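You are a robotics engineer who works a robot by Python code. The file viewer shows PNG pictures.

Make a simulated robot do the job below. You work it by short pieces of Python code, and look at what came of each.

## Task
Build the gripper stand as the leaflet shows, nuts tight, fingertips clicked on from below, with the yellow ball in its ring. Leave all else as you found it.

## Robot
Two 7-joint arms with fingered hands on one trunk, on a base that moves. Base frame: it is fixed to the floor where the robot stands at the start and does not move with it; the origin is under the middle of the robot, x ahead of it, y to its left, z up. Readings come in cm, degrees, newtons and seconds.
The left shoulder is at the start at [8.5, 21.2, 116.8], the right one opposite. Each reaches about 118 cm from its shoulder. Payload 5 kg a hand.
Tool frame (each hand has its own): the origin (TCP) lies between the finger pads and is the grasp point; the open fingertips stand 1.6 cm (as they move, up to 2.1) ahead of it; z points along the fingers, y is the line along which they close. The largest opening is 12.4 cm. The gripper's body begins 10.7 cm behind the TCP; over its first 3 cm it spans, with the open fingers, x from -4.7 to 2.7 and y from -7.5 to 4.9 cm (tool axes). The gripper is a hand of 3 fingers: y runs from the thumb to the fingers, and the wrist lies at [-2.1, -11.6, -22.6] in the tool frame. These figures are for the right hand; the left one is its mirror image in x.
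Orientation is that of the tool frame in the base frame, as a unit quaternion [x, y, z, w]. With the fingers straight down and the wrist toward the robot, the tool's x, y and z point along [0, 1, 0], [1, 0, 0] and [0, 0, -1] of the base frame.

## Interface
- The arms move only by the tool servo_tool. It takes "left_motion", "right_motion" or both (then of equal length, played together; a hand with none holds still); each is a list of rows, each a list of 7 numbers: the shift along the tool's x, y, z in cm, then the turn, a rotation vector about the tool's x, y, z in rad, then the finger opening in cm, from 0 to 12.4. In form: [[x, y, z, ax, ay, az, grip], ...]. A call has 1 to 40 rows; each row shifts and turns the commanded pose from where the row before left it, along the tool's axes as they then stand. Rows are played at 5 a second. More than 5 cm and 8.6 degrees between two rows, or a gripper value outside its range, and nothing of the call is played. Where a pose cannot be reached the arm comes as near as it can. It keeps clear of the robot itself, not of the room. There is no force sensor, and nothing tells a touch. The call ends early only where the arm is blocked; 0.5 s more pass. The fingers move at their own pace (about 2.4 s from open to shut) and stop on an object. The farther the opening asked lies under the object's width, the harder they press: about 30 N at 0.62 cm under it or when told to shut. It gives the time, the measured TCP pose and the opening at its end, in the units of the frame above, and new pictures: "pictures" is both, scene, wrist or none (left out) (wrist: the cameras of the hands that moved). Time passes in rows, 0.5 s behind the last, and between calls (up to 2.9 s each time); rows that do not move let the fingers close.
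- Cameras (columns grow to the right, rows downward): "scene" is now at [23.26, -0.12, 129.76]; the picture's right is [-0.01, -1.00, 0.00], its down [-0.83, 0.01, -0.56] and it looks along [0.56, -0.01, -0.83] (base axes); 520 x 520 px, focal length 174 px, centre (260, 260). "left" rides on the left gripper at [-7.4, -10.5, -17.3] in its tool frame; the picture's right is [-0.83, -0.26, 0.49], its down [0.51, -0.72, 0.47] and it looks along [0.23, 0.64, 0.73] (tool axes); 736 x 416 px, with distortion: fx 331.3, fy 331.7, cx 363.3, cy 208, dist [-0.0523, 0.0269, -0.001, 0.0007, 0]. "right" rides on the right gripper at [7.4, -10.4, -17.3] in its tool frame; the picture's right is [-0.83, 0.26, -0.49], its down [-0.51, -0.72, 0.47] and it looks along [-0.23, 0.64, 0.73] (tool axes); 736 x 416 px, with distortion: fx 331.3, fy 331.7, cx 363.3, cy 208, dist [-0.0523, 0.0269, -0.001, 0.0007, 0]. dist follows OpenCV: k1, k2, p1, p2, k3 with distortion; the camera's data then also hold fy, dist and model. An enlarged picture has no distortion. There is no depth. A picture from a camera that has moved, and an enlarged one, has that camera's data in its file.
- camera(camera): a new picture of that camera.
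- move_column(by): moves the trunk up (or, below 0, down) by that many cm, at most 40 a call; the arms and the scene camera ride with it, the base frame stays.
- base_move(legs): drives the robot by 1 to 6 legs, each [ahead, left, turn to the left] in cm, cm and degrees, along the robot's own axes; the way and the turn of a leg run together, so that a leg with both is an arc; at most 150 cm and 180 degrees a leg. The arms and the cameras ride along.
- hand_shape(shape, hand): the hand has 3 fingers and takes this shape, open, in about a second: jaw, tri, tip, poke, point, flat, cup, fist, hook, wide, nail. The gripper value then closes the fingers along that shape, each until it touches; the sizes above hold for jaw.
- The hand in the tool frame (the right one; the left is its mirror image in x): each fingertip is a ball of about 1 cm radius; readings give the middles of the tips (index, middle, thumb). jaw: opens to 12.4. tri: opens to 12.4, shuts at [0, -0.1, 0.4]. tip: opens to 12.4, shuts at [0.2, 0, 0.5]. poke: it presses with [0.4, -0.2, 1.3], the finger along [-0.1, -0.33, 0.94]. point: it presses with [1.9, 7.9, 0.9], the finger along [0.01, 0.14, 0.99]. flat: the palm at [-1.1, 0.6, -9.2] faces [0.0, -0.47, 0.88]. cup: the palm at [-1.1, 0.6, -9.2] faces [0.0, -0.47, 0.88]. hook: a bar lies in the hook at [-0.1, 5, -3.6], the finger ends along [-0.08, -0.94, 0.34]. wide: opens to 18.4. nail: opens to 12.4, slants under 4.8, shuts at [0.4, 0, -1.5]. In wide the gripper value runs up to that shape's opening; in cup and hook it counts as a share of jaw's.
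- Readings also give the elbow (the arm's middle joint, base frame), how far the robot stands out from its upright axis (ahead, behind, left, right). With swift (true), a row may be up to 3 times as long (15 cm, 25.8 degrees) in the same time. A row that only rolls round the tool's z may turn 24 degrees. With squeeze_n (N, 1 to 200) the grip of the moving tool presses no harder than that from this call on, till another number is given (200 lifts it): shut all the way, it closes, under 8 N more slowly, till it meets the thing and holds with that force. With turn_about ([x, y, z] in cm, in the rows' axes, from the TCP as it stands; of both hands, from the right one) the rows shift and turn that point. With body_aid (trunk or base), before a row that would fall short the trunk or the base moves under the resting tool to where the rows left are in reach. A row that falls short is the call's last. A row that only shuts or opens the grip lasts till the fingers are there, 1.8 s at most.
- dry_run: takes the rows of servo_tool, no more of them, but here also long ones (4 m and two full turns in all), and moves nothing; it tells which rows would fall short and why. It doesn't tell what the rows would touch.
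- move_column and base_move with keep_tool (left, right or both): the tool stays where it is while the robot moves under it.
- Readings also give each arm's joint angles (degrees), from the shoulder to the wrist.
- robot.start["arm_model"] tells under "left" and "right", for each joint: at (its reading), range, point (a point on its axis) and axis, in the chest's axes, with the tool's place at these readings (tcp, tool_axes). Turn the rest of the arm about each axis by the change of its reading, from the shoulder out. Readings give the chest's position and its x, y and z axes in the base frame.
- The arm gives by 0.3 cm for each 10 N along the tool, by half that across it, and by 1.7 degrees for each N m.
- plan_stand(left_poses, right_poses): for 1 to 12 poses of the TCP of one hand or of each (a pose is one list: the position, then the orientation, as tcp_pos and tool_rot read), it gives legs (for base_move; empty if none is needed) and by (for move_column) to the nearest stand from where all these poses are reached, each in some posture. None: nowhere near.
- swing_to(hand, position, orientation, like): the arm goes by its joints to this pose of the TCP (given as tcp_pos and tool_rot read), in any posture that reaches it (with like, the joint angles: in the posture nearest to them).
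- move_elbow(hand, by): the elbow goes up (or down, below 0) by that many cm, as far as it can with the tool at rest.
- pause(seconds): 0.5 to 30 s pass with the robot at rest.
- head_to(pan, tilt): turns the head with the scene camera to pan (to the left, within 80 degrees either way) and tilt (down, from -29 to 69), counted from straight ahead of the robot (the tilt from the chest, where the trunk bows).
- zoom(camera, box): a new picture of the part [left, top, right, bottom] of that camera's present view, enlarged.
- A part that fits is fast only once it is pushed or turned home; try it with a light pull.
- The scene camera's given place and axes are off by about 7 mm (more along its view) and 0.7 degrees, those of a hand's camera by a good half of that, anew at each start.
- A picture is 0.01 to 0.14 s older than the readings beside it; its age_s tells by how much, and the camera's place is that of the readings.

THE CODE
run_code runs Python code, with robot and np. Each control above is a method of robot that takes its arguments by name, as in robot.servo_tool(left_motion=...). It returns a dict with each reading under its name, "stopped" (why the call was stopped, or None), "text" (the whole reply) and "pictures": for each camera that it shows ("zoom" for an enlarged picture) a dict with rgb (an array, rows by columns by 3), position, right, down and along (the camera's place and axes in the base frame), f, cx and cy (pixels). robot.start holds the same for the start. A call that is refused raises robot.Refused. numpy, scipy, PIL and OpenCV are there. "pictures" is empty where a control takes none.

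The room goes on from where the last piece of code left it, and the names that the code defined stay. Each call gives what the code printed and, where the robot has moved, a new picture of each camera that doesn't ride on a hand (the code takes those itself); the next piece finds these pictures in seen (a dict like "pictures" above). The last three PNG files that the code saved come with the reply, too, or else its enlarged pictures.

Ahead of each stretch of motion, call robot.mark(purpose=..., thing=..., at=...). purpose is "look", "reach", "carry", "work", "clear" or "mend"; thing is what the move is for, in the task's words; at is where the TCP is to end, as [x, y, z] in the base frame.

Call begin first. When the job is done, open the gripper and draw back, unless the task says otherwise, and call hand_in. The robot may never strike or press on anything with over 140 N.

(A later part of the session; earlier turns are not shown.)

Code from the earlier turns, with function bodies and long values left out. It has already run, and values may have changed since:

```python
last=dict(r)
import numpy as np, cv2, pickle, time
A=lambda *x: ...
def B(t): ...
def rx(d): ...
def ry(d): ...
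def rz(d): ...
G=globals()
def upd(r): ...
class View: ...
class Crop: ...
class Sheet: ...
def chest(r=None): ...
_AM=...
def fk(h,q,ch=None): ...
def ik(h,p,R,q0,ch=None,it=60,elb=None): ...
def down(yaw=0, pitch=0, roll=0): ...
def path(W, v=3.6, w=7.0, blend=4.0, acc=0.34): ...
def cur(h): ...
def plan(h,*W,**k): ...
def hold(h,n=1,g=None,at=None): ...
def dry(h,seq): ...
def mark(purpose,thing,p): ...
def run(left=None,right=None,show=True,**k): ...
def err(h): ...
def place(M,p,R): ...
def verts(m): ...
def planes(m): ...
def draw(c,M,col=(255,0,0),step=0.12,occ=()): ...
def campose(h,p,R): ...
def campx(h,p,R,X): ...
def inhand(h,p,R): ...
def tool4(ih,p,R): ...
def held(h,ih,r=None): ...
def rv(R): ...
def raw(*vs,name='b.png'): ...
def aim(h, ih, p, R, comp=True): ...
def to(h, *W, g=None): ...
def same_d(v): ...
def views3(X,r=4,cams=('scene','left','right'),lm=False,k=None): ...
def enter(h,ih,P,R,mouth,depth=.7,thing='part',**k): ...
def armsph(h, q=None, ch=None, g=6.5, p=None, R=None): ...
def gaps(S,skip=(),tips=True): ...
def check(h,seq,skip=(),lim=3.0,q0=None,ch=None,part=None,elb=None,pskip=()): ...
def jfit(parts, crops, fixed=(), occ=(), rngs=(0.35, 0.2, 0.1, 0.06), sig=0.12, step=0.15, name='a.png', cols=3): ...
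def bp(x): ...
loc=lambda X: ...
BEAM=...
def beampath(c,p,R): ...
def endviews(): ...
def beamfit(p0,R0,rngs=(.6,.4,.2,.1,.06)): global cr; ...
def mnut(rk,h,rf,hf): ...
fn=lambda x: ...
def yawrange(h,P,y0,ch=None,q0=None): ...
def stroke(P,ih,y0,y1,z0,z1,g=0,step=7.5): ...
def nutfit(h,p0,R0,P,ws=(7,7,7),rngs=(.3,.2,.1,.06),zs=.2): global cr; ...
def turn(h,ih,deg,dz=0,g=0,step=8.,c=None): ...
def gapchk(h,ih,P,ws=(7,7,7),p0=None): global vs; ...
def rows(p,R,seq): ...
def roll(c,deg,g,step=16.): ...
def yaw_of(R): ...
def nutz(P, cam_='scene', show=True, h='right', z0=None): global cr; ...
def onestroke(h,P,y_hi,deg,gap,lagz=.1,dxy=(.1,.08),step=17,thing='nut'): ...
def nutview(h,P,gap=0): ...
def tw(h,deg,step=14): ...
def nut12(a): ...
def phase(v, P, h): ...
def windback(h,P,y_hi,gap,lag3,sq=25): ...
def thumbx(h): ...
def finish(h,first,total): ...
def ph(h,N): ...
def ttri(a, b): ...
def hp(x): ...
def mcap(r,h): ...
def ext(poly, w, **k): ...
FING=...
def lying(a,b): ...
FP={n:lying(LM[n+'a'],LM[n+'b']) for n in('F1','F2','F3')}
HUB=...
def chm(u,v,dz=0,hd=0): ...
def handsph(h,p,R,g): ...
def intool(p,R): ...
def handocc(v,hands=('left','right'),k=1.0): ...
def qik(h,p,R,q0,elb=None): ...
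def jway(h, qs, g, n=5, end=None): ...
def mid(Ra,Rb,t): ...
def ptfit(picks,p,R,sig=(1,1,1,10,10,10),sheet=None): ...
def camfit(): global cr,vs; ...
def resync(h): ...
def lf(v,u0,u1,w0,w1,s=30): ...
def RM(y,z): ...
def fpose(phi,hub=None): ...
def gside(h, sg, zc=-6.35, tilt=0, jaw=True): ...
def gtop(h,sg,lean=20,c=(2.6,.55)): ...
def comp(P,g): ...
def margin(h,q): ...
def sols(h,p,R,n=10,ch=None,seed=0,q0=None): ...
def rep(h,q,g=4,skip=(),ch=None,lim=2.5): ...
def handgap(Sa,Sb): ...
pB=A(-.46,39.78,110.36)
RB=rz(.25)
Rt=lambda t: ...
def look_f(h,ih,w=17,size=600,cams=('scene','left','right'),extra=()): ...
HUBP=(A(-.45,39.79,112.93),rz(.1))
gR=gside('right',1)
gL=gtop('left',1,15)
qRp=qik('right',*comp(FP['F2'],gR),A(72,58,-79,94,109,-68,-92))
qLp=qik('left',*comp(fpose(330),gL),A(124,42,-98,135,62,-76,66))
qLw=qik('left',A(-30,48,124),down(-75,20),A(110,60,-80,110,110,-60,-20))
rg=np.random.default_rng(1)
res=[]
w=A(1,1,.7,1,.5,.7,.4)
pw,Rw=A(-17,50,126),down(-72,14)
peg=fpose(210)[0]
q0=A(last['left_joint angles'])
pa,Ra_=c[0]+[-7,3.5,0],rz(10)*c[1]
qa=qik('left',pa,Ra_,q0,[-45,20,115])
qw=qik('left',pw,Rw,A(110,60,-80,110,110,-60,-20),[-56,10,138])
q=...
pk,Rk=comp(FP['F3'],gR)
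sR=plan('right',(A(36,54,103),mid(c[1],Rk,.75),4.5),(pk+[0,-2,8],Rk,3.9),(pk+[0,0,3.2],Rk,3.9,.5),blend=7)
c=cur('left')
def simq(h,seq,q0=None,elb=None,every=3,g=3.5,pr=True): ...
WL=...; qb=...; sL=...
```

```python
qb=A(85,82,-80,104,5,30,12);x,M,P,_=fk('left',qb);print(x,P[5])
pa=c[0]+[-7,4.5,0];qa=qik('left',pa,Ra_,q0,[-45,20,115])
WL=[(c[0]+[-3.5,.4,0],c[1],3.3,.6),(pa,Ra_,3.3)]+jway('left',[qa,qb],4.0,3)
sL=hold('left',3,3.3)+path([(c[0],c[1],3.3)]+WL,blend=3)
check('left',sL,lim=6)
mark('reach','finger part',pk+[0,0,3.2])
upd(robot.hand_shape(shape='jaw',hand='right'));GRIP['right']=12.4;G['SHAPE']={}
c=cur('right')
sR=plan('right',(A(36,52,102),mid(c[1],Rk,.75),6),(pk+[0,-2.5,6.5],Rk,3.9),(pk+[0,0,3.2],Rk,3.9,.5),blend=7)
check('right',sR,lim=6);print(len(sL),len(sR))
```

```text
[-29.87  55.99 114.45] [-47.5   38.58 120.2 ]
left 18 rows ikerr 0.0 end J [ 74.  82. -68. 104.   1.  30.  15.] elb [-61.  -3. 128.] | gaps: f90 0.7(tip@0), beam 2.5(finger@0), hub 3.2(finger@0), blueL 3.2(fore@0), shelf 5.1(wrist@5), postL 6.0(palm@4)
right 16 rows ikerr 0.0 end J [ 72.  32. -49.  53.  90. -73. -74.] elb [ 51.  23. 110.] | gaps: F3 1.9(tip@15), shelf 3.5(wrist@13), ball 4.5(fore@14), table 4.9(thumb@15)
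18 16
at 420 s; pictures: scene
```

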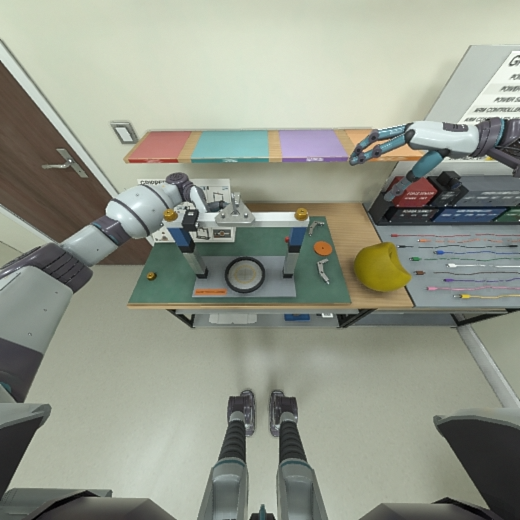

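```python
sR2=hold('right',3,9.)+sR
run(left=sL,right=sR2)
Fc=FP['F3'][0]+FP['F3'][1].apply([3.5,0,-3.5])
V=views3([Fc],7.5,cams=('scene','right'))
cs=[Crop(v,Fc,16,(640,640),gamma=.8) for v in V]
occ=handocc(V[1],('right',),1.15)+place(BEAM,pB,RB)+OBST['blueR']
(pf,Rf),=jfit([(FING,*FP['F3'],(.3,.3,.03,.2,.2,2))],cs,occ=occ,sig=.08)
V[0].look([HUBP[0]+[0,3,0]],8);c_=Crop(V[0],HUBP[0]+[0,3,0],16,(600,600),gamma=.8);draw(c_,place(FING,*fpose(90))+place(HUB,*HUBP));Sheet([c_],1,'b.png')
```

```text
stopped: None | t 425.4 base [-3.9, -17.94, 54.6] trunk [-51.1, 5.2]
  left [-29.8   55.88 114.53] y [0.933, -0.173, 0.315] z [0.28, 0.899, -0.336] w 3.67 jaw elb [-60.  -3. 126.] J [62, 81, -54, 104, -5, 30, 20]
  right [33.73 66.31 81.93] y [-0.981, 0.193, -0.001] z [0.001, -0.003, -1.0] w 3.85 jaw elb [ 51.  23. 109.] J [71, 32, -48, 53, 89, -74, -74]
   err left (array([ 0.07, -0.11,  0.08]), array([0.01, 0.24, 0.01]))
   err right (array([ 0.22, -0.18, -0.08]), array([-0.16, -0.03, -0.03]))
  part 0 [40.3  71.88 78.34] tilt/turn [ 0.02 -0.02 -0.34] moved [ 0.05 -0.13 -0.02] axis [0.198, 0.98, 0.0]
  cams [0.01 0.04 0.05 0.03]
at 425 s; pictures: scene, a.png, b.png
```

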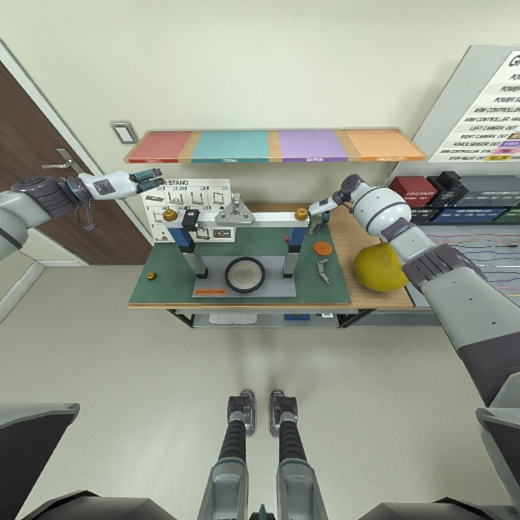

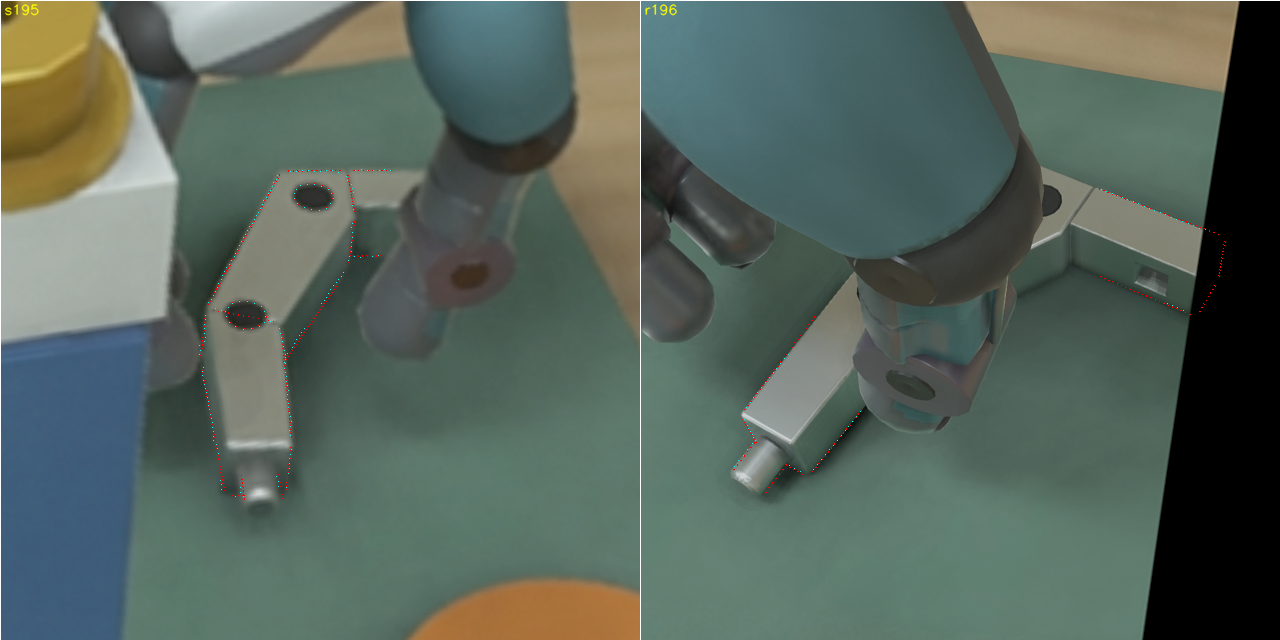

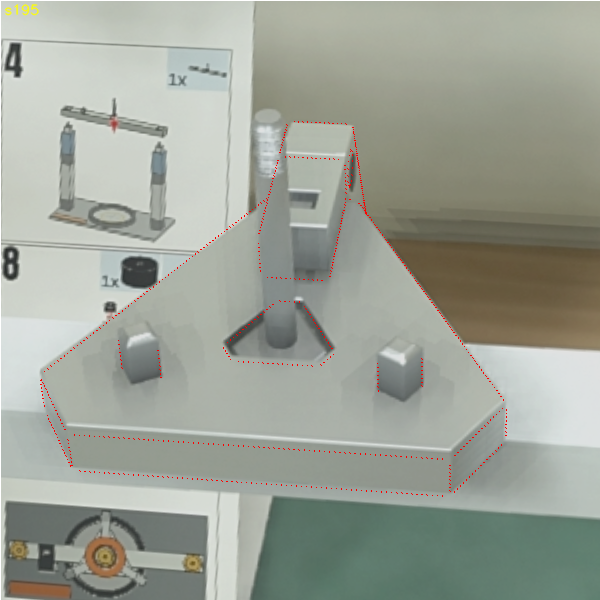

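```python
FP['F3']=(pf,Rf);pk,Rk=comp(FP['F3'],gR)
e=err('right')[0];t=pk-e*[.6,.6,0]
sR=to('right',(t+[0,0,.9],Rk,2),(t,Rk,2),g=3.5)
q0=A(last['left_joint angles']);qc=q0+A(6,0,-6,10,8,-55,0);print(fk('left',qc)[0])
qd=A(85,74,-68,110,75,-42,-10);print(fk('left',qd)[0])
sL=plan('left',*jway('left',[q0,qc,qd,qw],4.2,3,end=(pw,Rw)),blend=3)
simq('left',sL);print(simq('left',sL,elb=A(-60,-3,126),pr=False).round(0),simq('left',sL,elb=A(-58,0,121),pr=False).round(0))
dry('left',sL)
```

```text
[-39.46  60.06 113.59]
[-28.91  56.01 109.4 ]
0 [-30.  56. 114.] J [61, 81, -54, 105, -5, 28, 20] m 39 elb [-61.  -3. 126.] | 
3 [-33.  60. 115.] J [63, 81, -55, 109, -4, 5, 23] m 35 elb [-61.  -3. 127.] | 
6 [-38.  60. 114.] J [70, 81, -63, 114, 1, -20, 22] m 30 elb [-61.  -3. 128.] | 
9 [-37.  60. 111.] J [79, 78, -68, 113, 32, -32, 9] m 31 elb [-60.  -0. 128.] | 
12 [-31.  57. 109.] J [86, 75, -70, 111, 66, -39, -6] m 33 elb [-59.   2. 128.] | 
15 [-24.  54. 115.] J [92, 70, -67, 107, 95, -52, -23] m 37 elb [-58.   7. 129.] | 
18 [-19.  51. 123.] J [95, 65, -61, 103, 113, -65, -33] m 41 elb [-56.  10. 129.] | 
20 [-17.  50. 126.] J [94, 63, -57, 102, 117, -69, -35] m 42 elb [-55.  12. 129.] | 
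[ 97.  64. -61. 102. 118. -68. -36.] [ 87.  61. -47. 102. 113. -73. -33.]
left 21 rows: every row is in reach
left fingertips at the last pose, as now bent (base frame): [[17.5, 49.1, 126.3], [18.2, 51.2, 126.3], [12.2, 51.5, 124.9]]
at 425 s; pictures: scene
```

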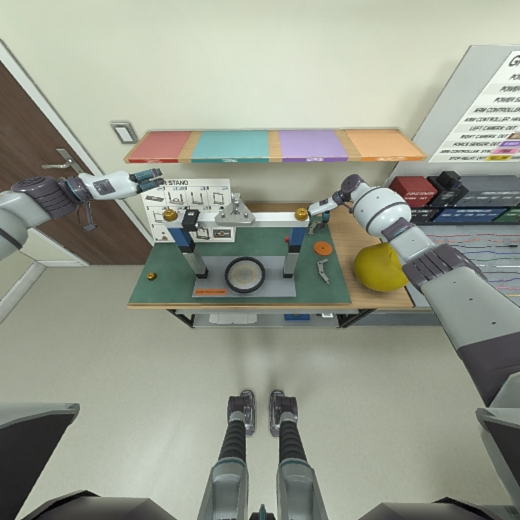

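```python
check('left',sL,lim=6)
sR=sR+[sR[-1]]*2+[(t,Rk,0.)]
mark('reach','finger part',t);run(left=sL,right=sR,squeeze_n=28)
print(last['right_fingertips'])
V=views3([Fc],7.5,cams=('scene','right'))
cs=[Crop(v,Fc,16,(640,640),gamma=.8) for v in V]
occ=handocc(V[1],('right',),1.15)+place(BEAM,pB,RB)+OBST['blueR']
(pf,Rf),=jfit([(FING,*FP['F3'],(.3,.3,.1,2,2,3))],cs,occ=occ,sig=.06)
ihF=inhand('right',pf,Rf);print(ihF[0],intool(*gR)[0])
vl=View('left');same_d(vl);vl.look([HUBP[0]],8);raw(vl)
```

```text
left 21 rows ikerr 0.0 end J [ 94.  63. -57. 102. 117. -69. -35.] elb [-55.  12. 129.] | gaps: 
stopped: None | t 430.1 base [-3.9, -17.94, 54.6] trunk [-51.1, 5.2]
  left [-17.02  49.92 126.17] y [0.922, 0.299, 0.246] z [0.233, 0.079, -0.969] w 3.86 jaw elb [-55.  12. 130.] J [97, 64, -60, 102, 118, -68, -36]
  right [33.77 66.25 78.89] y [-0.981, 0.195, -0.003] z [0.002, -0.004, -1.0] w 0.92 jaw elb [ 50.  23. 108.] J [70, 30, -48, 50, 89, -73, -77]
   err left (array([-0.02, -0.08,  0.17]), array([ 0.26, -0.19,  0.02]))
   err right (array([ 0.38, -0.26,  0.1 ]), array([-0.24, -0.11,  0.16]))
[[0.82, 1.37, 0.5], [-1.62, 1.46, 0.45], [0.02, -1.67, 0.45]]
  part 0 [40.52 72.08 78.2 ] tilt/turn [-0.27 -0.64  1.42] moved [ 0.22  0.2  -0.14] axis [0.174, 0.985, -0.002]
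  cams [-0.03  0.02  0.02  0.03]
[-7.04 -5.48  0.68] [-6.72 -5.56  0.45]
at 430 s; pictures: scene, a.png, b.png
```

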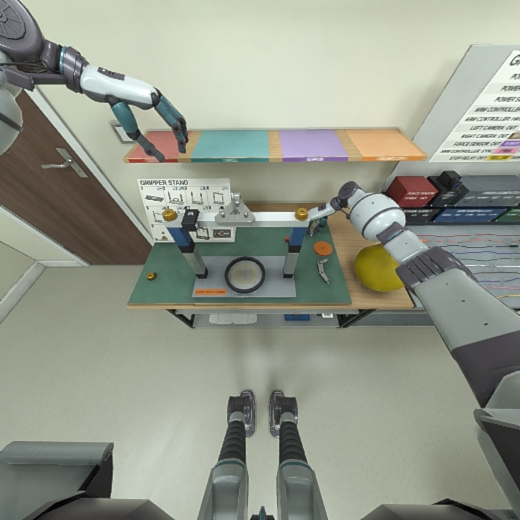

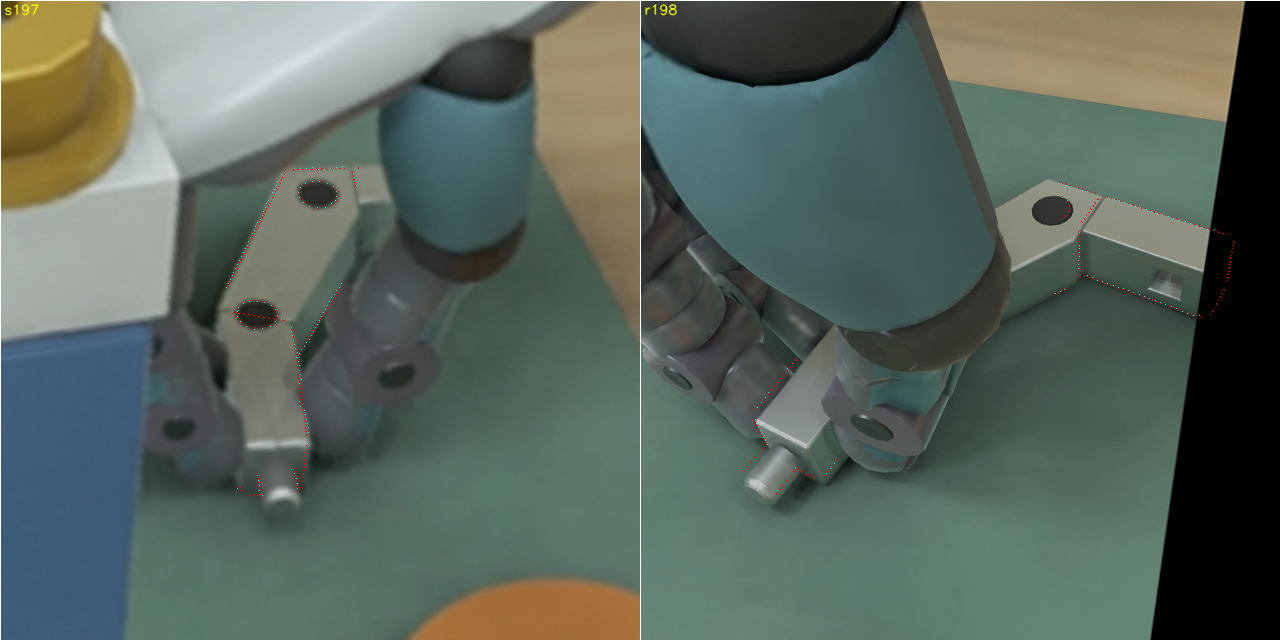

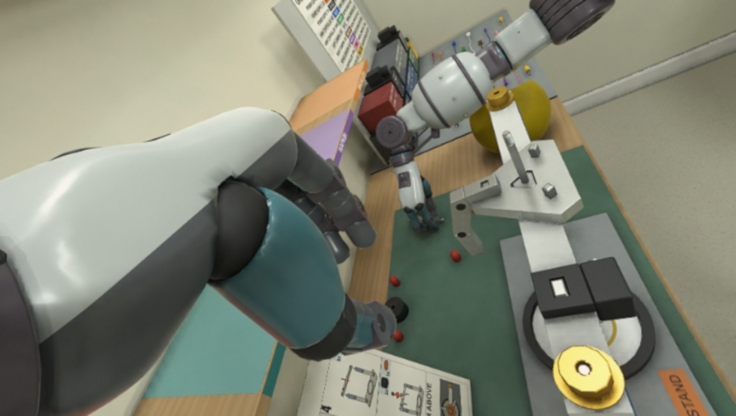

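```python
open('lib20.py','w').write('''
def _obs(skip):
    O=[]
    for k,M in OBST.items():
        if k in skip: continue
        for m in M:
            N,c=planes(m);O.append((k,m['R'].as_matrix(),m['p'],N,c,len(m['poly'])))
    return O
def _gap(O,X,r):
    g=np.full(len(X),99.)
    for k,Rm,p,N,c,n in O:
        D=((X-p)@Rm)@N.T-c
        dxy=np.sqrt((np.maximum(D[:,:n],0)**2).sum(1)) if n==4 else np.maximum(D[:,:n].max(1),0)
        dz=np.maximum(D[:,n:].max(1),0);g=np.minimum(g,np.where(D.max(1)<0,D.max(1),np.hypot(dxy,dz))-r)
    return g
def via(h,qa,qb,g=3,part=None,skip=(),clear=4.,nv=1,it=250,other=None,seed=0,init=None,n=6):
    # via postures between qa and qb: short for tool and joints, and clear of the room
    O=_obs(skip);rg=np.random.default_rng(seed);r=_AM[h][5];ch=chest();qa=A(qa);qb=A(qb)
    PV=None if part is None else part[1][0]+part[1][1].apply(np.concatenate([verts(m)[::max(1,len(verts(m))//8)] for m in part[0]]))
    if other is not None: Xo=np.array([s[0] for s in other]);ro=np.array([s[1] for s in other])
    def gp(qs):
        X=[];rr=[];P=[];Rs=[]
        for q in qs:
            S=armsph(h,q,ch,g);x,M,_,_=fk(h,q,ch);X+=[s[0] for s in S];rr+=[s[1] for s in S];P.append(x);Rs.append(M)
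            if PV is not None: X+=list(PV@M.T+x);rr+=[0]*len(PV)
        X=np.array(X);rr=np.array(rr);d=_gap(O,X,rr)
        if other is not None: d=np.minimum(d,(np.linalg.norm(X[:,None]-Xo[None],axis=2)-ro).min(1)-rr)
        return d.reshape(len(qs),-1).min(1),np.array(P),np.array(Rs)
    def cost(Q):
        L=[qa,*Q,qb];qs=[qa]+[a+(b-a)*t for a,b in zip(L,L[1:]) for t in np.linspace(0,1,n+1)[1:]]
        d,P,Rs=gp(qs);sl=np.r_[0,np.cumsum(np.linalg.norm(np.diff(P,axis=0),axis=1))]
        need=np.minimum(clear,np.minimum(d[0]+.35*sl,d[-1]+.35*(sl[-1]-sl)))
        ang=np.degrees(np.arccos(np.clip((np.einsum('nij,nij->n',Rs[1:],Rs[:-1])-1)/2,-1,1))).sum()
        m=min(margin(h,q) for q in Q)
        return sl[-1]+.3*ang+.12*sum(np.linalg.norm(b-a) for a,b in zip(L,L[1:]))+12*np.maximum(need-d,0).sum()+3*max(0,9-m),d.min(),sl[-1],ang
    Q=np.array(init if init is not None else [qa+(qb-qa)*(i+1)/(nv+1) for i in range(nv)]);best=cost(Q)
    for i in range(it):
        Q2=np.clip(Q+rg.normal(size=Q.shape)*rg.choice([2,5,11])*(rg.random(Q.shape)<.5),r[:,0],r[:,1]);c=cost(Q2)
        if c[0]<best[0]: Q,best=Q2,c
    print('via',Q.round(0).tolist(),'cost %.0f gap %.1f len %.0f turn %.0f'%best,[fk(h,q)[0].round(0).tolist() for q in Q])
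    return [qa,*Q,qb]
def simq(h,seq,q0=None,elb=None,every=3,g=3.5,pr=True):
    q=A(last[h+'_joint angles'] if q0 is None else q0)
    for i,(p,R,_) in enumerate(seq):
        q,e,P=ik(h,p,R,q,it=12,elb=elb)
        if pr and (i%every==0 or i==len(seq)-1): print(i,p.round(0),rep(h,q,g,lim=5))
    return q
''');exec(open('lib20.py').read())
OBST.pop('F3',None);import time
c=cur('right');q0=A(last['right_joint angles'])
P210=fpose(210);a,Ra=tool4(ihF,P210[0]+[0,0,2.2],P210[1])
pre=a+P210[1].apply([2.5,3,1.])
q1=qik('right',c[0]+[0,-1,4],c[1],q0);qe=qik('right',pre,Ra,A(44,34,-58,132,28,-22,-76),[50,3,98]);print(rep('right',qe,2,lim=6))
t0=time.time();qs=via('right',q1,qe,2,(FING,ihF),other=armsph('left'),nv=2,it=300);print(time.time()-t0)
s=plan('right',(c[0]+[0,-1,4],c[1],0.,.6),*jway('right',qs,0.,3,end=(pre,Ra)),blend=4)
simq('right',s,g=2);check('right',s,lim=5,part=(FING,ihF),pskip=('table',));dry('right',s)
```

```text
J [40, 32, -56, 139, 23, -28, -72] m 5 elb [51.  5. 94.] | hub 3.6(tip), beam 4.5(tip)
via [[70.0, 48.0, -57.0, 79.0, 82.0, -56.0, -61.0], [60.0, 53.0, -30.0, 82.0, 76.0, -74.0, -59.0]] cost 294 gap -2.8 len 107 turn 130 [[40.0, 65.0, 87.0], [55.0, 61.0, 97.0]]
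20.456250190734863
0 [33. 66. 80.] J [70, 31, -48, 52, 89, -73, -75] m 42 elb [ 51.  23. 108.] | table 2.7(thumb), ball 3.4(fore)
3 [38. 66. 85.] J [68, 41, -49, 70, 83, -66, -65] m 49 elb [ 58.  18. 110.] | ball 4.1(fore)
6 [46. 64. 91.] J [67, 50, -47, 80, 80, -63, -60] m 52 elb [ 64.  13. 113.] | 
9 [53. 61. 96.] J [67, 58, -45, 84, 83, -65, -58] m 50 elb [ 68.  10. 116.] | 
12 [43. 61. 94.] J [64, 56, -48, 95, 73, -57, -58] m 49 elb [ 67.  10. 114.] | 
15 [32. 60. 92.] J [61, 52, -52, 102, 62, -51, -58] m 41 elb [ 64.  11. 111.] | 
18 [22. 56. 93.] J [58, 50, -53, 112, 52, -45, -57] m 32 elb [ 63.  10. 109.] | blueR 2.4(palm), postR 3.4(palm), beam 4.9(palm)
21 [13. 52. 95.] J [55, 46, -55, 118, 42, -41, -58] m 25 elb [ 61.  10. 105.] | blueR -4.4(palm), postR -0.9(palm), beam -0.4(palm)
24 [ 5. 46. 98.] J [51, 43, -55, 125, 34, -36, -60] m 18 elb [ 59.   9. 102.] | blueR 1.2(palm), beam 1.8(wrist), postR 3.9(thumb), f90 4.8(tip)
27 [ -1.  40. 104.] J [46, 40, -55, 133, 26, -32, -61] m 11 elb [ 57.   7. 100.] | beam 3.6(finger)
30 [ -7.  33. 109.] J [43, 36, -58, 138, 20, -28, -65] m 6 elb [54.  7. 97.] | beam 3.1(tip), hub 3.5(tip)
32 [ -9.  31. 110.] J [43, 34, -59, 139, 18, -27, -66] m 5 elb [52.  7. 96.] | hub 3.6(tip), beam 4.5(tip)
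right 33 rows ikerr 0.0 end J [ 43.  34. -59. 139.  18. -27. -66.] elb [52.  7. 96.] | gaps: blueR -4.4(palm@21), beam* -1.0(PART@28), postR -0.9(palm@21), beam -0.9(wrist@22), hub* -0.5(PART@29), f90* 1.3(PART@28), table 2.7(thumb@0), ball 3.4(fore@0), hub 3.4(tip@31), f90 4.2(tip@25), shelf 4.4(wrist@2)
right 33 rows: every row is in reach
right fingertips at the last pose, as now bent (base frame): [[9.2, 30.5, 109.4], [9.1, 30.5, 111.8], [12.2, 30.1, 110.2]]
at 430 s; pictures: scene
```

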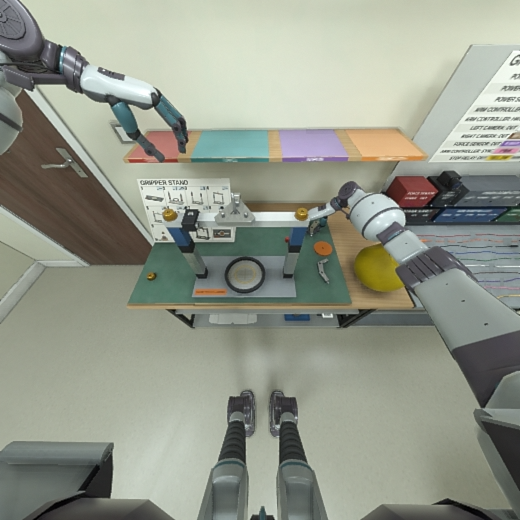

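```python
Rf_=rz(25)*Ra
v1=qik('right',A(33,36,90),mid(c[1],Rf_,.45),(q1+qe)/2,[62,8,105]);v2=qik('right',A(8,26,99),mid(c[1],Rf_,.92),qe,[60,3,100])
print(rep('right',v1,2,lim=6),'\n',rep('right',v2,2,lim=6))
qs=via('right',q1,qe,2,(FING,ihF),other=armsph('left'),init=[v1,v2],it=400,n=7)
s=plan('right',(c[0]+[0,-1,4],c[1],0.,.6),*jway('right',qs,0.,3,end=(pre,Ra)),blend=4)
simq('right',s,g=2);check('right',s,lim=5,part=(FING,ihF),pskip=('table',));dry('right',s)
```

```text
J [10, 57, -7, 116, 110, -54, -110] m 27 elb [ 68. -13. 106.] | ball 3.5(wrist) 
 J [23, 56, -38, 130, -51, 36, 14] m 13 elb [ 67.  -7. 104.] | 
via [[49.0, 56.0, -18.0, 119.0, 119.0, -52.0, -116.0], [51.0, 28.0, -29.0, 136.0, -47.0, 32.0, 12.0]] cost 294 gap 2.2 len 138 turn 264 [[23.0, 48.0, 122.0], [-1.0, 28.0, 142.0]]
0 [33. 66. 80.] J [70, 31, -48, 52, 89, -73, -75] m 42 elb [ 51.  23. 108.] | table 2.7(thumb), ball 3.4(fore)
3 [32. 65. 87.] J [67, 37, -45, 68, 93, -70, -76] m 44 elb [ 55.  19. 109.] | ball 4.3(fore), shelf 4.8(wrist)
6 [29. 63. 96.] J [62, 42, -36, 82, 100, -66, -87] m 49 elb [ 59.  15. 108.] | 
9 [ 28.  60. 106.] J [56, 45, -27, 95, 104, -63, -96] m 48 elb [ 61.  11. 107.] | 
12 [ 25.  54. 115.] J [49, 47, -17, 108, 107, -62, -104] m 35 elb [ 62.   8. 106.] | 
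15 [ 23.  49. 123.] J [45, 44, -8, 119, 106, -59, -108] m 24 elb [ 62.   6. 103.] | 
18 [ 22.  54. 127.] J [44, 39, -9, 124, 84, -42, -95] m 20 elb [ 58.   7. 100.] | 
21 [ 18.  52. 134.] J [43, 31, -11, 128, 73, -28, -94] m 16 elb [52.  8. 97.] | 
24 [ 13.  47. 142.] J [44, 25, -14, 130, 98, -17, -125] m 13 elb [48. 10. 95.] | 
27 [  7.  38. 143.] J [41, 9, -9, 133, 106, -40, -141] m 11 elb [35.  9. 90.] | 
30 [  0.  30. 142.] J [40, 2, -11, 135, 107, -56, -146] m 8 elb [29.  9. 90.] | 
33 [ -2.  33. 137.] J [30, 0, -18, 137, 95, -42, -145] m 6 elb [27.  1. 86.] | hub 4.9(camera)
36 [ -5.  35. 127.] J [26, 9, -27, 138, 70, -31, -126] m 5 elb [34. -3. 86.] | 
39 [ -7.  32. 117.] J [23, 14, -33, 139, 54, -37, -113] m 4 elb [38. -6. 86.] | hub 2.1(tip), beam 3.7(tip)
42 [ -9.  31. 110.] J [22, 17, -38, 139, 45, -42, -107] m 5 elb [40. -6. 86.] | hub 3.6(tip), beam 4.5(tip)
right 43 rows ikerr 0.0 end J [  22.   17.  -38.  139.   45.  -42. -107.] elb [40. -6. 86.] | gaps: hub 1.9(tip@40), table 2.7(thumb@0), hub* 2.7(PART@42), ball 3.4(fore@0), beam* 3.4(PART@39), beam 3.7(tip@39), shelf* 3.7(PART@10), shelf 4.0(wrist@2)
right 40 rows: every row is in reach
right fingertips at the last pose, as now bent (base frame): [[9.1, 30.5, 109.5], [9.1, 30.5, 111.9], [12.1, 30.1, 110.3]]
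at 430 s; pictures: scene
```

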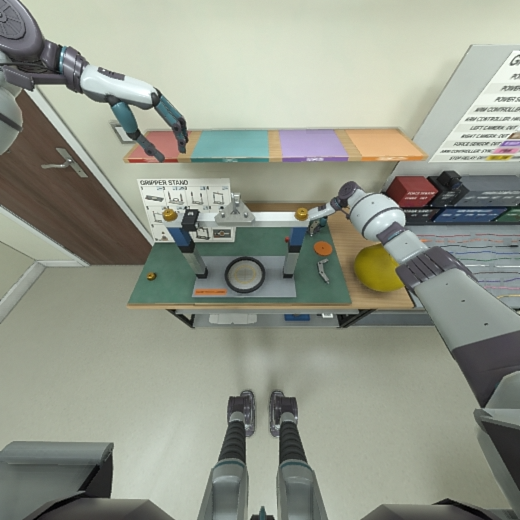

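```python
Rf_=rz(15)*Ra
W=[(c[0]+[0,-1,5],c[1],0.,.6),(A(32,38,90),mid(c[1],Rf_,.4),0.),(A(17,26,96),mid(c[1],Rf_,.8),0.),(A(-3,28,103),rz(8)*Ra,0.),(pre+[-.5,-.5,-.5],Ra,0.,.6)]
s=plan('right',*W,blend=8)
simq('right',s,g=2,every=2);check('right',s,lim=5,part=(FING,ihF),pskip=('table',));dry('right',s)
```

```text
0 [33. 66. 80.] J [70, 31, -48, 52, 89, -73, -75] m 42 elb [ 51.  23. 108.] | table 2.7(thumb), ball 3.4(fore)
2 [33. 64. 83.] J [68, 36, -48, 63, 90, -72, -70] m 42 elb [ 54.  20. 109.] | ball 3.2(fore)
4 [33. 58. 85.] J [60, 45, -44, 82, 92, -66, -71] m 49 elb [ 60.  13. 108.] | ball 2.2(fore)
6 [33. 51. 87.] J [49, 53, -39, 97, 95, -57, -76] m 46 elb [ 65.   6. 108.] | ball 2.7(fore)
8 [32. 44. 89.] J [37, 61, -33, 110, 100, -48, -85] m 34 elb [ 69.  -2. 110.] | ball 3.6(wrist)
10 [30. 38. 91.] J [21, 66, -25, 120, 107, -38, -101] m 24 elb [ 72.  -8. 112.] | 
12 [26. 33. 93.] J [8, 63, -15, 127, 110, -35, -118] m 17 elb [ 70. -13. 110.] | postR 4.5(tip)
14 [20. 29. 95.] J [0, 52, -9, 132, 108, -39, -132] m 12 elb [ 66. -18. 103.] | 
16 [14. 27. 97.] J [0, 42, -10, 135, 101, -44, -139] m 9 elb [ 60. -20.  97.] | 
18 [ 7. 27. 99.] J [5, 35, -17, 136, 92, -43, -138] m 7 elb [ 55. -18.  93.] | 
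20 [  1.  28. 102.] J [11, 30, -26, 137, 82, -40, -136] m 7 elb [ 51. -15.  90.] | 
22 [ -4.  29. 105.] J [16, 26, -33, 137, 69, -37, -128] m 7 elb [ 47. -11.  89.] | 
24 [ -7.  29. 108.] J [19, 20, -36, 138, 55, -39, -116] m 5 elb [43. -9. 87.] | 
26 [ -9.  30. 110.] J [21, 16, -38, 139, 45, -42, -109] m 5 elb [39. -7. 86.] | hub 4.4(tip), beam 4.6(tip)
right 27 rows ikerr 0.0 end J [  21.   16.  -38.  139.   45.  -42. -109.] elb [39. -7. 86.] | gaps: hub* 1.3(PART@24), ball 2.2(fore@4), blueR* 2.6(PART@13), table 2.7(thumb@0), postR* 3.2(PART@13), beam* 3.9(PART@23), hub 4.4(tip@26), shelf 4.4(wrist@1), postR 4.5(tip@12), beam 4.6(tip@26), disc* 4.7(PART@3), disc 5.0(tip@3)
right 27 rows: every row is in reach
right fingertips at the last pose, as now bent (base frame): [[8.4, 30.4, 108.9], [8.4, 30.4, 111.4], [11.4, 30.0, 109.7]]
at 430 s; pictures: scene
```

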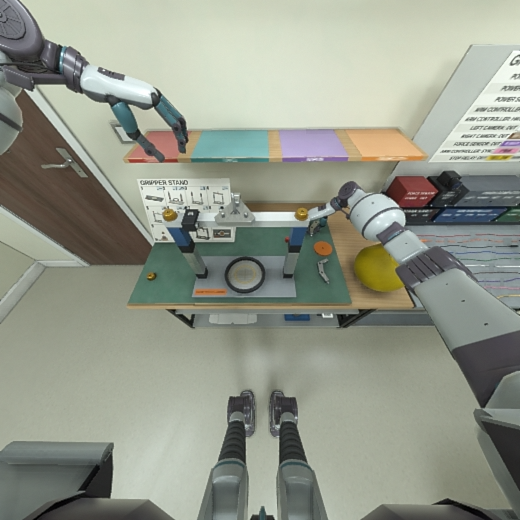

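```python
W=[(c[0]+[-.5,-1,7],c[1],0.,.6),(A(31,41,93),mid(c[1],Rf_,.28),0.),(A(22,25,94),mid(c[1],Rf_,.68),0.),(A(-4,27,104),rz(8)*Ra,0.),(pre+[-.8,-1,.2],Ra,0.,.6)]
s=plan('right',*W,blend=8)
simq('right',s,g=2,every=4);check('right',s,lim=5,part=(FING,ihF),pskip=('table',));dry('right',s)
check('right',s,lim=5,part=(FING,ihF),pskip=('table',),elb=A(55,5,95))
```

```text
0 [33. 66. 80.] J [70, 31, -48, 52, 89, -73, -75] m 42 elb [ 51.  23. 108.] | table 2.7(thumb), ball 3.5(fore)
4 [33. 61. 87.] J [66, 41, -47, 75, 91, -71, -66] m 44 elb [ 58.  17. 109.] | ball 4.3(fore)
8 [32. 48. 91.] J [49, 57, -40, 105, 94, -57, -69] m 38 elb [ 67.   4. 110.] | 
12 [28. 35. 93.] J [24, 71, -29, 126, 104, -33, -94] m 17 elb [ 73.  -8. 116.] | postR 4.4(tip), blueR 4.9(finger)
16 [19. 26. 95.] J [-3, 58, -11, 136, 108, -31, -131] m 8 elb [ 69. -18. 107.] | 
20 [  6.  26. 100.] J [9, 43, -26, 139, 86, -32, -129] m 4 elb [ 60. -15.  96.] | 
24 [ -5.  28. 105.] J [20, 31, -39, 138, 64, -31, -120] m 5 elb [51. -8. 90.] | 
28 [-10.  30. 111.] J [23, 18, -40, 140, 41, -41, -103] m 4 elb [41. -5. 87.] | hub 4.5(tip), beam 4.7(tip)
right 29 rows ikerr 0.0 end J [  23.   18.  -40.  140.   41.  -41. -103.] elb [41. -5. 87.] | gaps: hub* 2.2(PART@26), table 2.7(thumb@0), shelf 3.3(wrist@2), ball 3.5(fore@0), blueR* 4.4(PART@14), postR 4.4(tip@12), beam* 4.5(PART@28), hub 4.5(tip@28), postR* 4.5(PART@14), beam 4.7(tip@28), blueR 4.9(finger@12)
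right 29 rows: every row is in reach
right fingertips at the last pose, as now bent (base frame): [[7.9, 30.1, 109.6], [7.9, 30.1, 112.0], [10.9, 29.8, 110.4]]
right 29 rows ikerr 0.0 end J [ 41.  32. -58. 140.  18. -29. -68.] elb [51.  6. 94.] | gaps: ball 1.8(fore@5), hub* 2.2(PART@26), table 2.7(thumb@0), shelf 3.3(wrist@2), blueR* 4.4(PART@14), postR 4.4(tip@12), beam* 4.5(PART@28), hub 4.5(tip@28), postR* 4.5(PART@14), beam 4.7(tip@28), blueR 4.9(finger@12)
at 430 s; pictures: scene
```

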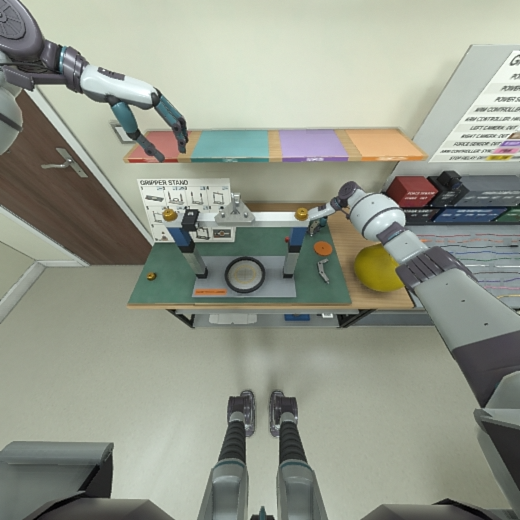

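```python
mark('carry','finger part',a);run(right=s)
print(last['right_fingertips'])
F90=fpose(90)
def look_f(h,ih,w=17,size=620,cams=('scene','left'),extra=(),sg=1.):
    pp,Rp=held(h,ih);Fc=pp+Rp.apply([2,0,-1.5]);G['V']=V=views3([Fc,(Fc+HUBP[0])/2,HUBP[0]],7,cams=cams)
    cs=[Crop(v,(Fc+HUBP[0])/2,w,(size,size),gamma=.8) for v in V]
    occ=handocc(V[0],('left','right'),1.15)+place(BEAM,pB,RB)+list(extra)
    (p1,R1),(ph,Rh)=jfit([(FING,pp,Rp,(.3*sg,.3*sg,.3*sg,2*sg,2*sg,2*sg)),(HUB,*HUBP,(.15,.15,.12,2,1,1))],cs,occ=occ,sig=.15,rngs=((.5,) if sg>1 else ())+(.35,.2,.1,.06))
    return (p1,R1),(ph,Rh)
Pf,Ph=look_f('right',ihF,w=24,size=760,extra=OBST['f90'],sg=1.5)
```

```text
stopped: None | t 436.4 base [-3.9, -17.94, 54.6] trunk [-51.1, 5.2]
  right [ -9.33  29.5  110.53] y [-0.861, -0.508, 0.017] z [-0.508, 0.861, 0.0] w 0.91 jaw elb [40. -6. 86.] J [22, 17, -40, 140, 42, -42, -105]
   err right (array([ 0.28, -0.12, -0.08]), array([ 0.22, -0.2 , -0.07]))
[[0.82, 1.37, 0.5], [-1.62, 1.46, 0.45], [0.02, -1.67, 0.45]]
  part 0 [ -4.87  32.62 117.65] tilt/turn [ 0.12 -0.35 -0.67] moved [-0.02 -0.3   0.17] axis [-0.01, -0.006, 1.0]
  part 1 [ -0.46  39.78 112.96] tilt/turn [-1.98  0.01 -0.  ] moved [-0.01 -0.01  0.03] axis [0.0, 0.035, 0.999]
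  cams [-0.04  0.01  0.01 -0.06]
at 436 s; pictures: scene, a.png
```

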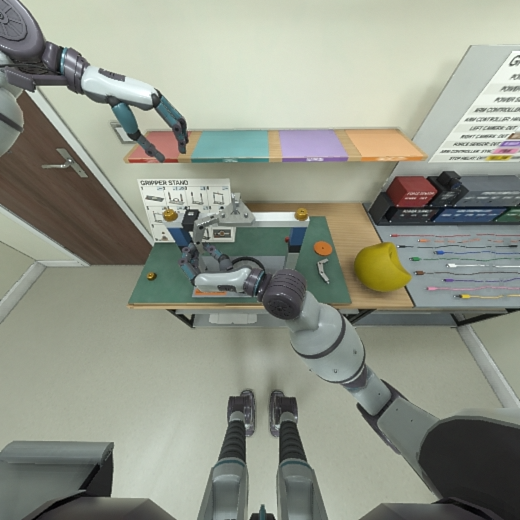

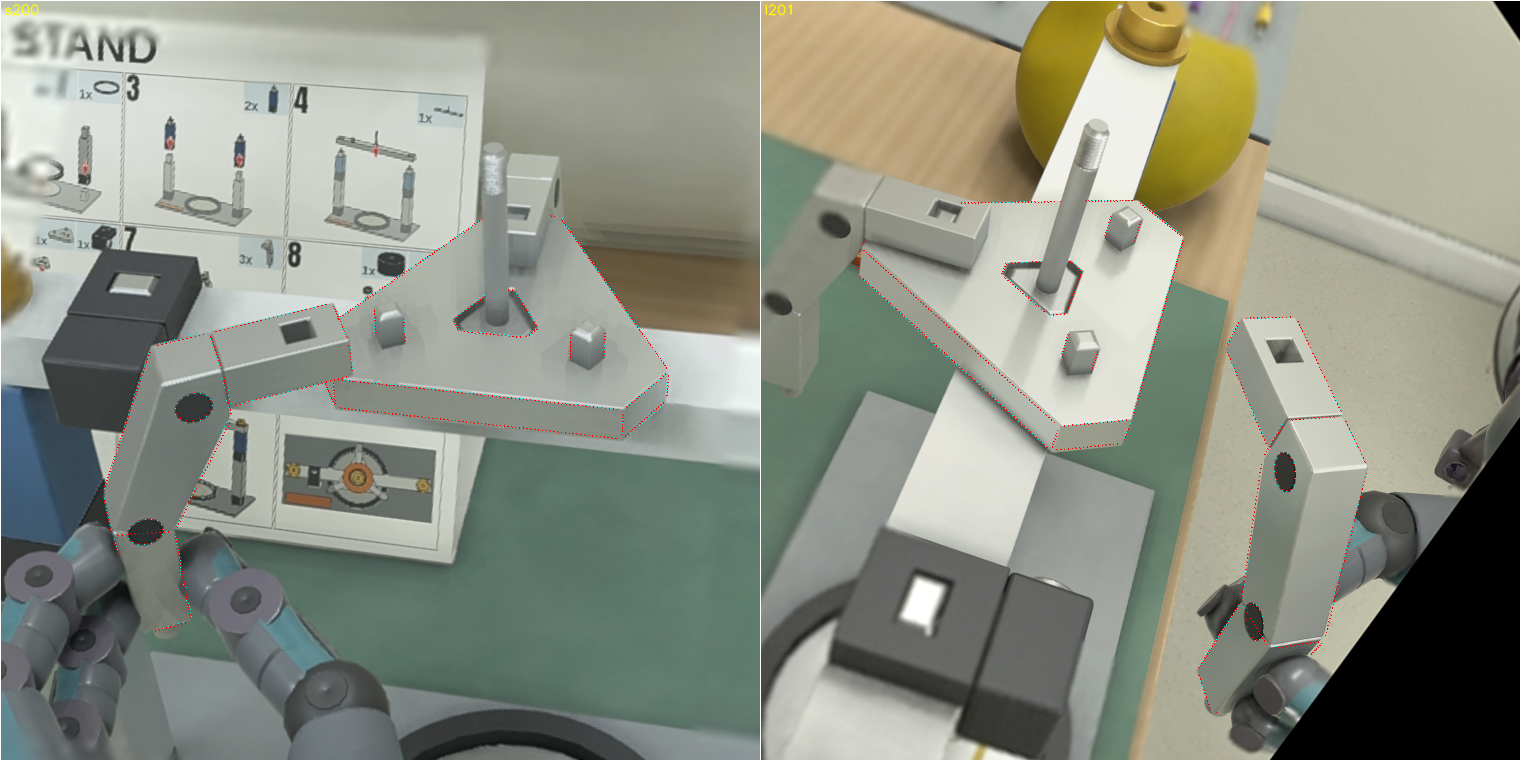

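```python
ihF=inhand('right',*Pf);Pt=fpose(210,Ph);print(Pt[0])
Rt_=mid(Pt[1],fpose(210)[1],.4);top=Pt[0]+Pt[1].apply([0,0,1.25])
a,Ra=aim('right',ihF,top+[0,0,.65],Rt_)
s=plan('right',(a+[-.2,-1,.8],Ra,0.,.7),(a,Ra,0.,.4),blend=2)
check('right',s,lim=4,part=(FING,ihF))
mark('carry','finger part',a);run(right=s)
Pf,Ph=look_f('right',ihF,w=17,size=760,extra=OBST['f90'])
Pt=fpose(210,Ph);print('rel',Pt[1].inv().apply(Pf[0]-Pt[0]),rv(Pf[1]*Pt[1].inv()))
```

```text
[ -3.66  37.96 114.23]
right 4 rows ikerr 0.0 end J [  30.   22.  -40.  134.   50.  -35. -104.] elb [44. -1. 89.] | gaps: beam 0.7(tip@3), beam* 0.9(PART@3), hub* 1.1(PART@3), hub 2.3(thumb@2), f90* 3.3(PART@3)
stopped: None | t 437.8 base [-3.9, -17.94, 54.6] trunk [-51.1, 5.2]
  right [ -8.21  34.75 109.12] y [-0.856, -0.515, 0.041] z [-0.516, 0.856, -0.021] w 0.91 jaw elb [42. -2. 88.] J [27, 20, -38, 134, 52, -38, -107]
   err right (array([ 0.21, -0.01, -0.1 ]), array([-0.03, -0.22, -0.27]))
  part 0 [ -3.73  38.15 116.  ] tilt/turn [-0.18 -0.04 -0.14] moved [-0.01  0.01 -0.09] axis [-0.001, 0.028, 1.0]
  part 1 [ -0.47  39.76 112.97] tilt/turn [-2.1  -0.07 -0.12] moved [-0.02 -0.03  0.04] axis [-0.001, 0.037, 0.999]
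  cams [-0.03  0.01  0.04 -0.03]
rel [-0.01 -0.13  1.78] [ 0.47  0.02 -0.23]
at 438 s; pictures: scene, a.png
```

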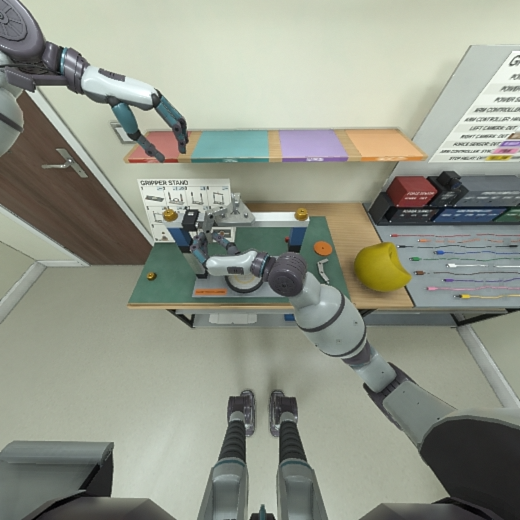

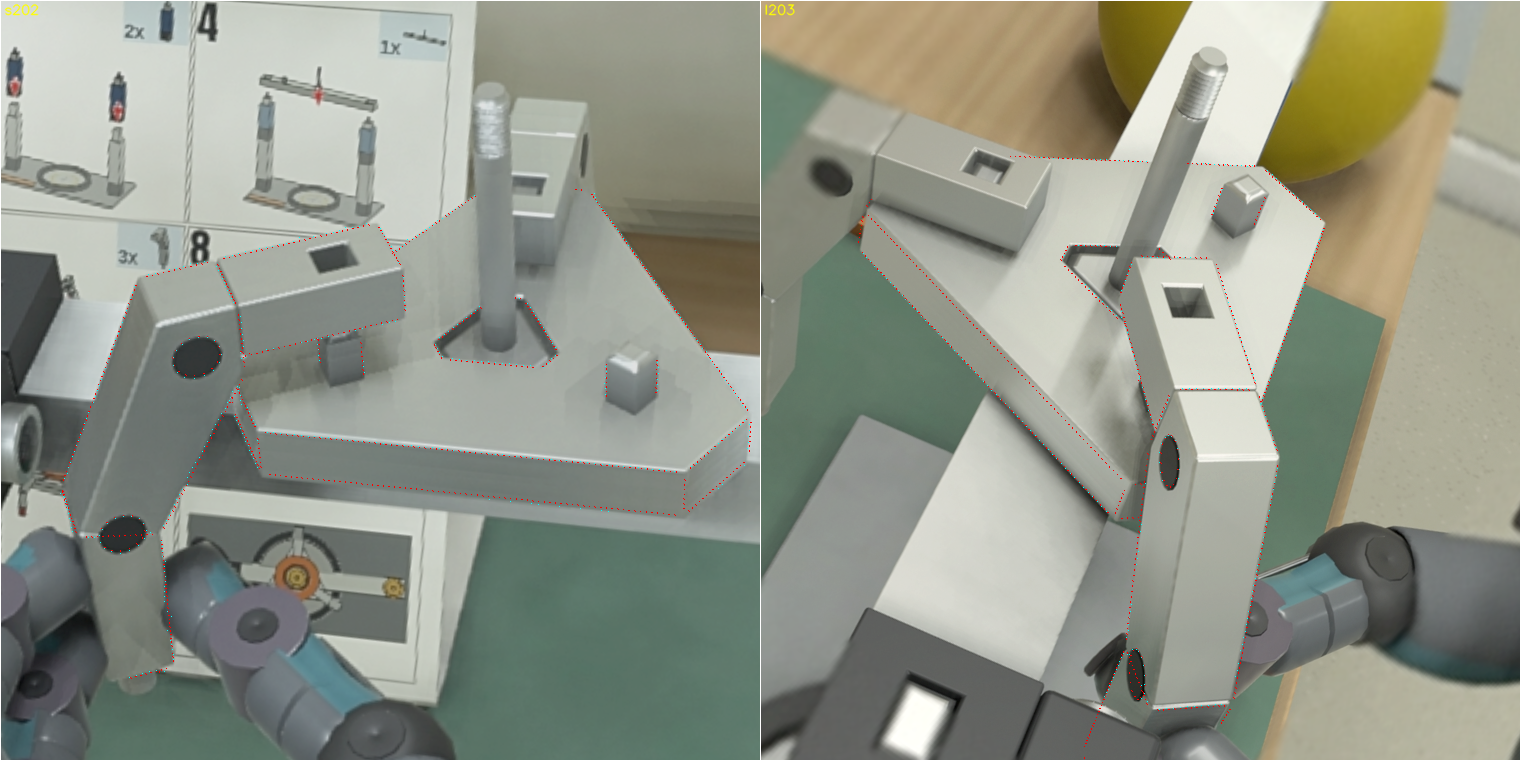

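```python
ihF=inhand('right',*Pf);top=Pt[0]+Pt[1].apply([0,0,1.0]);Pe=A(top[0],top[1],Pt[0][2])
ok=enter('right',ihF,Pe,mid(Pt[1],fpose(210)[1],.5),1.27,.55,'finger part');print(ok)
Pf,Ph=look_f('right',ihF,w=17,size=760,extra=OBST['f90'])
Pt=fpose(210,Ph);print('rel',Pt[1].inv().apply(Pf[0]-Pt[0]),rv(Pf[1]*Pt[1].inv()))
```

```text
entered: part-seat [-0.1  -0.23  0.69] [0.35 0.05 0.27] err [ 0.12 -0.21 -0.15] [ 0.32 -0.16  0.  ] lag change -0.05 w 0.91
True
  part 0 [ -3.67  37.92 115.02] tilt/turn [ 0.1  -0.11  0.37] moved [0.1  0.15 0.1 ] axis [-0.002, 0.01, 1.0]
  part 1 [ -0.46  39.76 112.95] tilt/turn [-2.22 -0.04 -0.09] moved [-0.01 -0.03  0.02] axis [-0.001, 0.039, 0.999]
  cams [-0.04  0.01  0.04 -0.02]
rel [0.04 0.05 0.8 ] [ 1.62 -0.05  0.67]
at 439 s; pictures: scene, a.png
```

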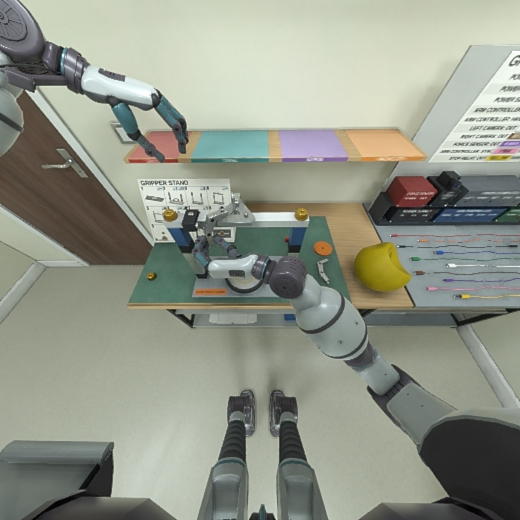

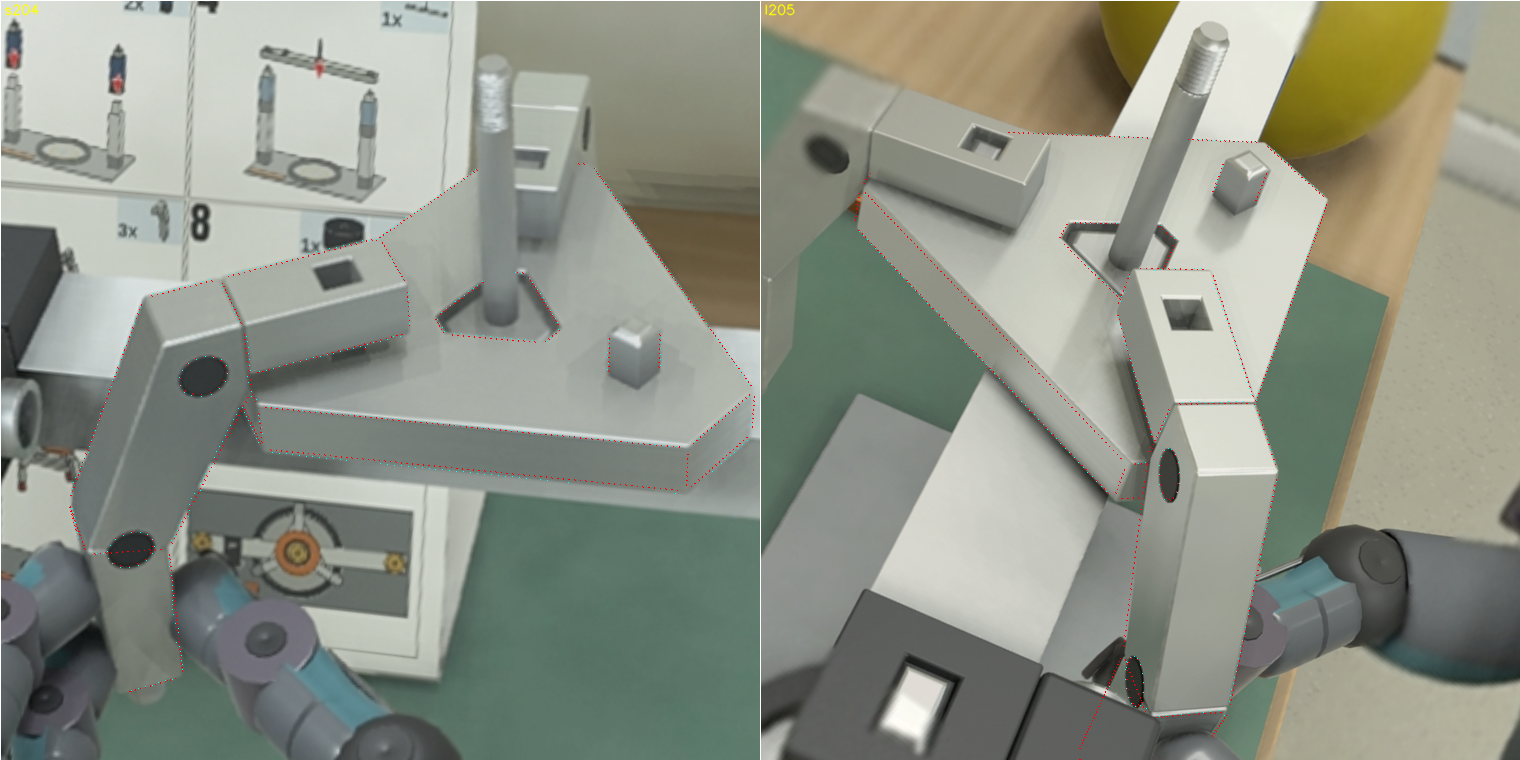

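```python
ihF=inhand('right',*Pf);c=cur('right')
s=to('right',(c[0]+[0.03,0.05,-1.08],c[1],5));mark('work','finger part',s[-1][0]);run(right=s)
Pf,Ph=look_f('right',ihF,w=17,size=760,extra=OBST['f90'])
Pt=fpose(210,Ph);print('rel',Pt[1].inv().apply(Pf[0]-Pt[0]),rv(Pf[1]*Pt[1].inv()))
```

```text
stopped: None | t 440.3 base [-3.89, -17.94, 54.6] trunk [-51.1, 5.2]
  right [ -8.14  34.44 106.95] y [-0.85, -0.525, 0.035] z [-0.526, 0.851, -0.006] w 0.91 jaw elb [44. -3. 88.] J [26, 22, -39, 132, 54, -34, -112]
   err right (array([ 0.18, -0.26, -0.11]), array([ 0.34, -0.09,  0.06]))
  part 0 [ -3.73  37.86 114.21] tilt/turn [ 1.33 -1.04  0.23] moved [-0.15 -0.07  0.23] axis [-0.019, -0.013, 1.0]
  part 1 [ -0.45  39.71 112.91] tilt/turn [-0.09  0.52  0.02] moved [-0.   -0.08 -0.02] axis [0.009, 0.001, 1.0]
  cams [-0.03  0.05 -0.04 -0.09]
rel [ 0.08 -0.05  0.06] [ 0.84 -1.59  0.85]
at 440 s; pictures: scene, a.png
```

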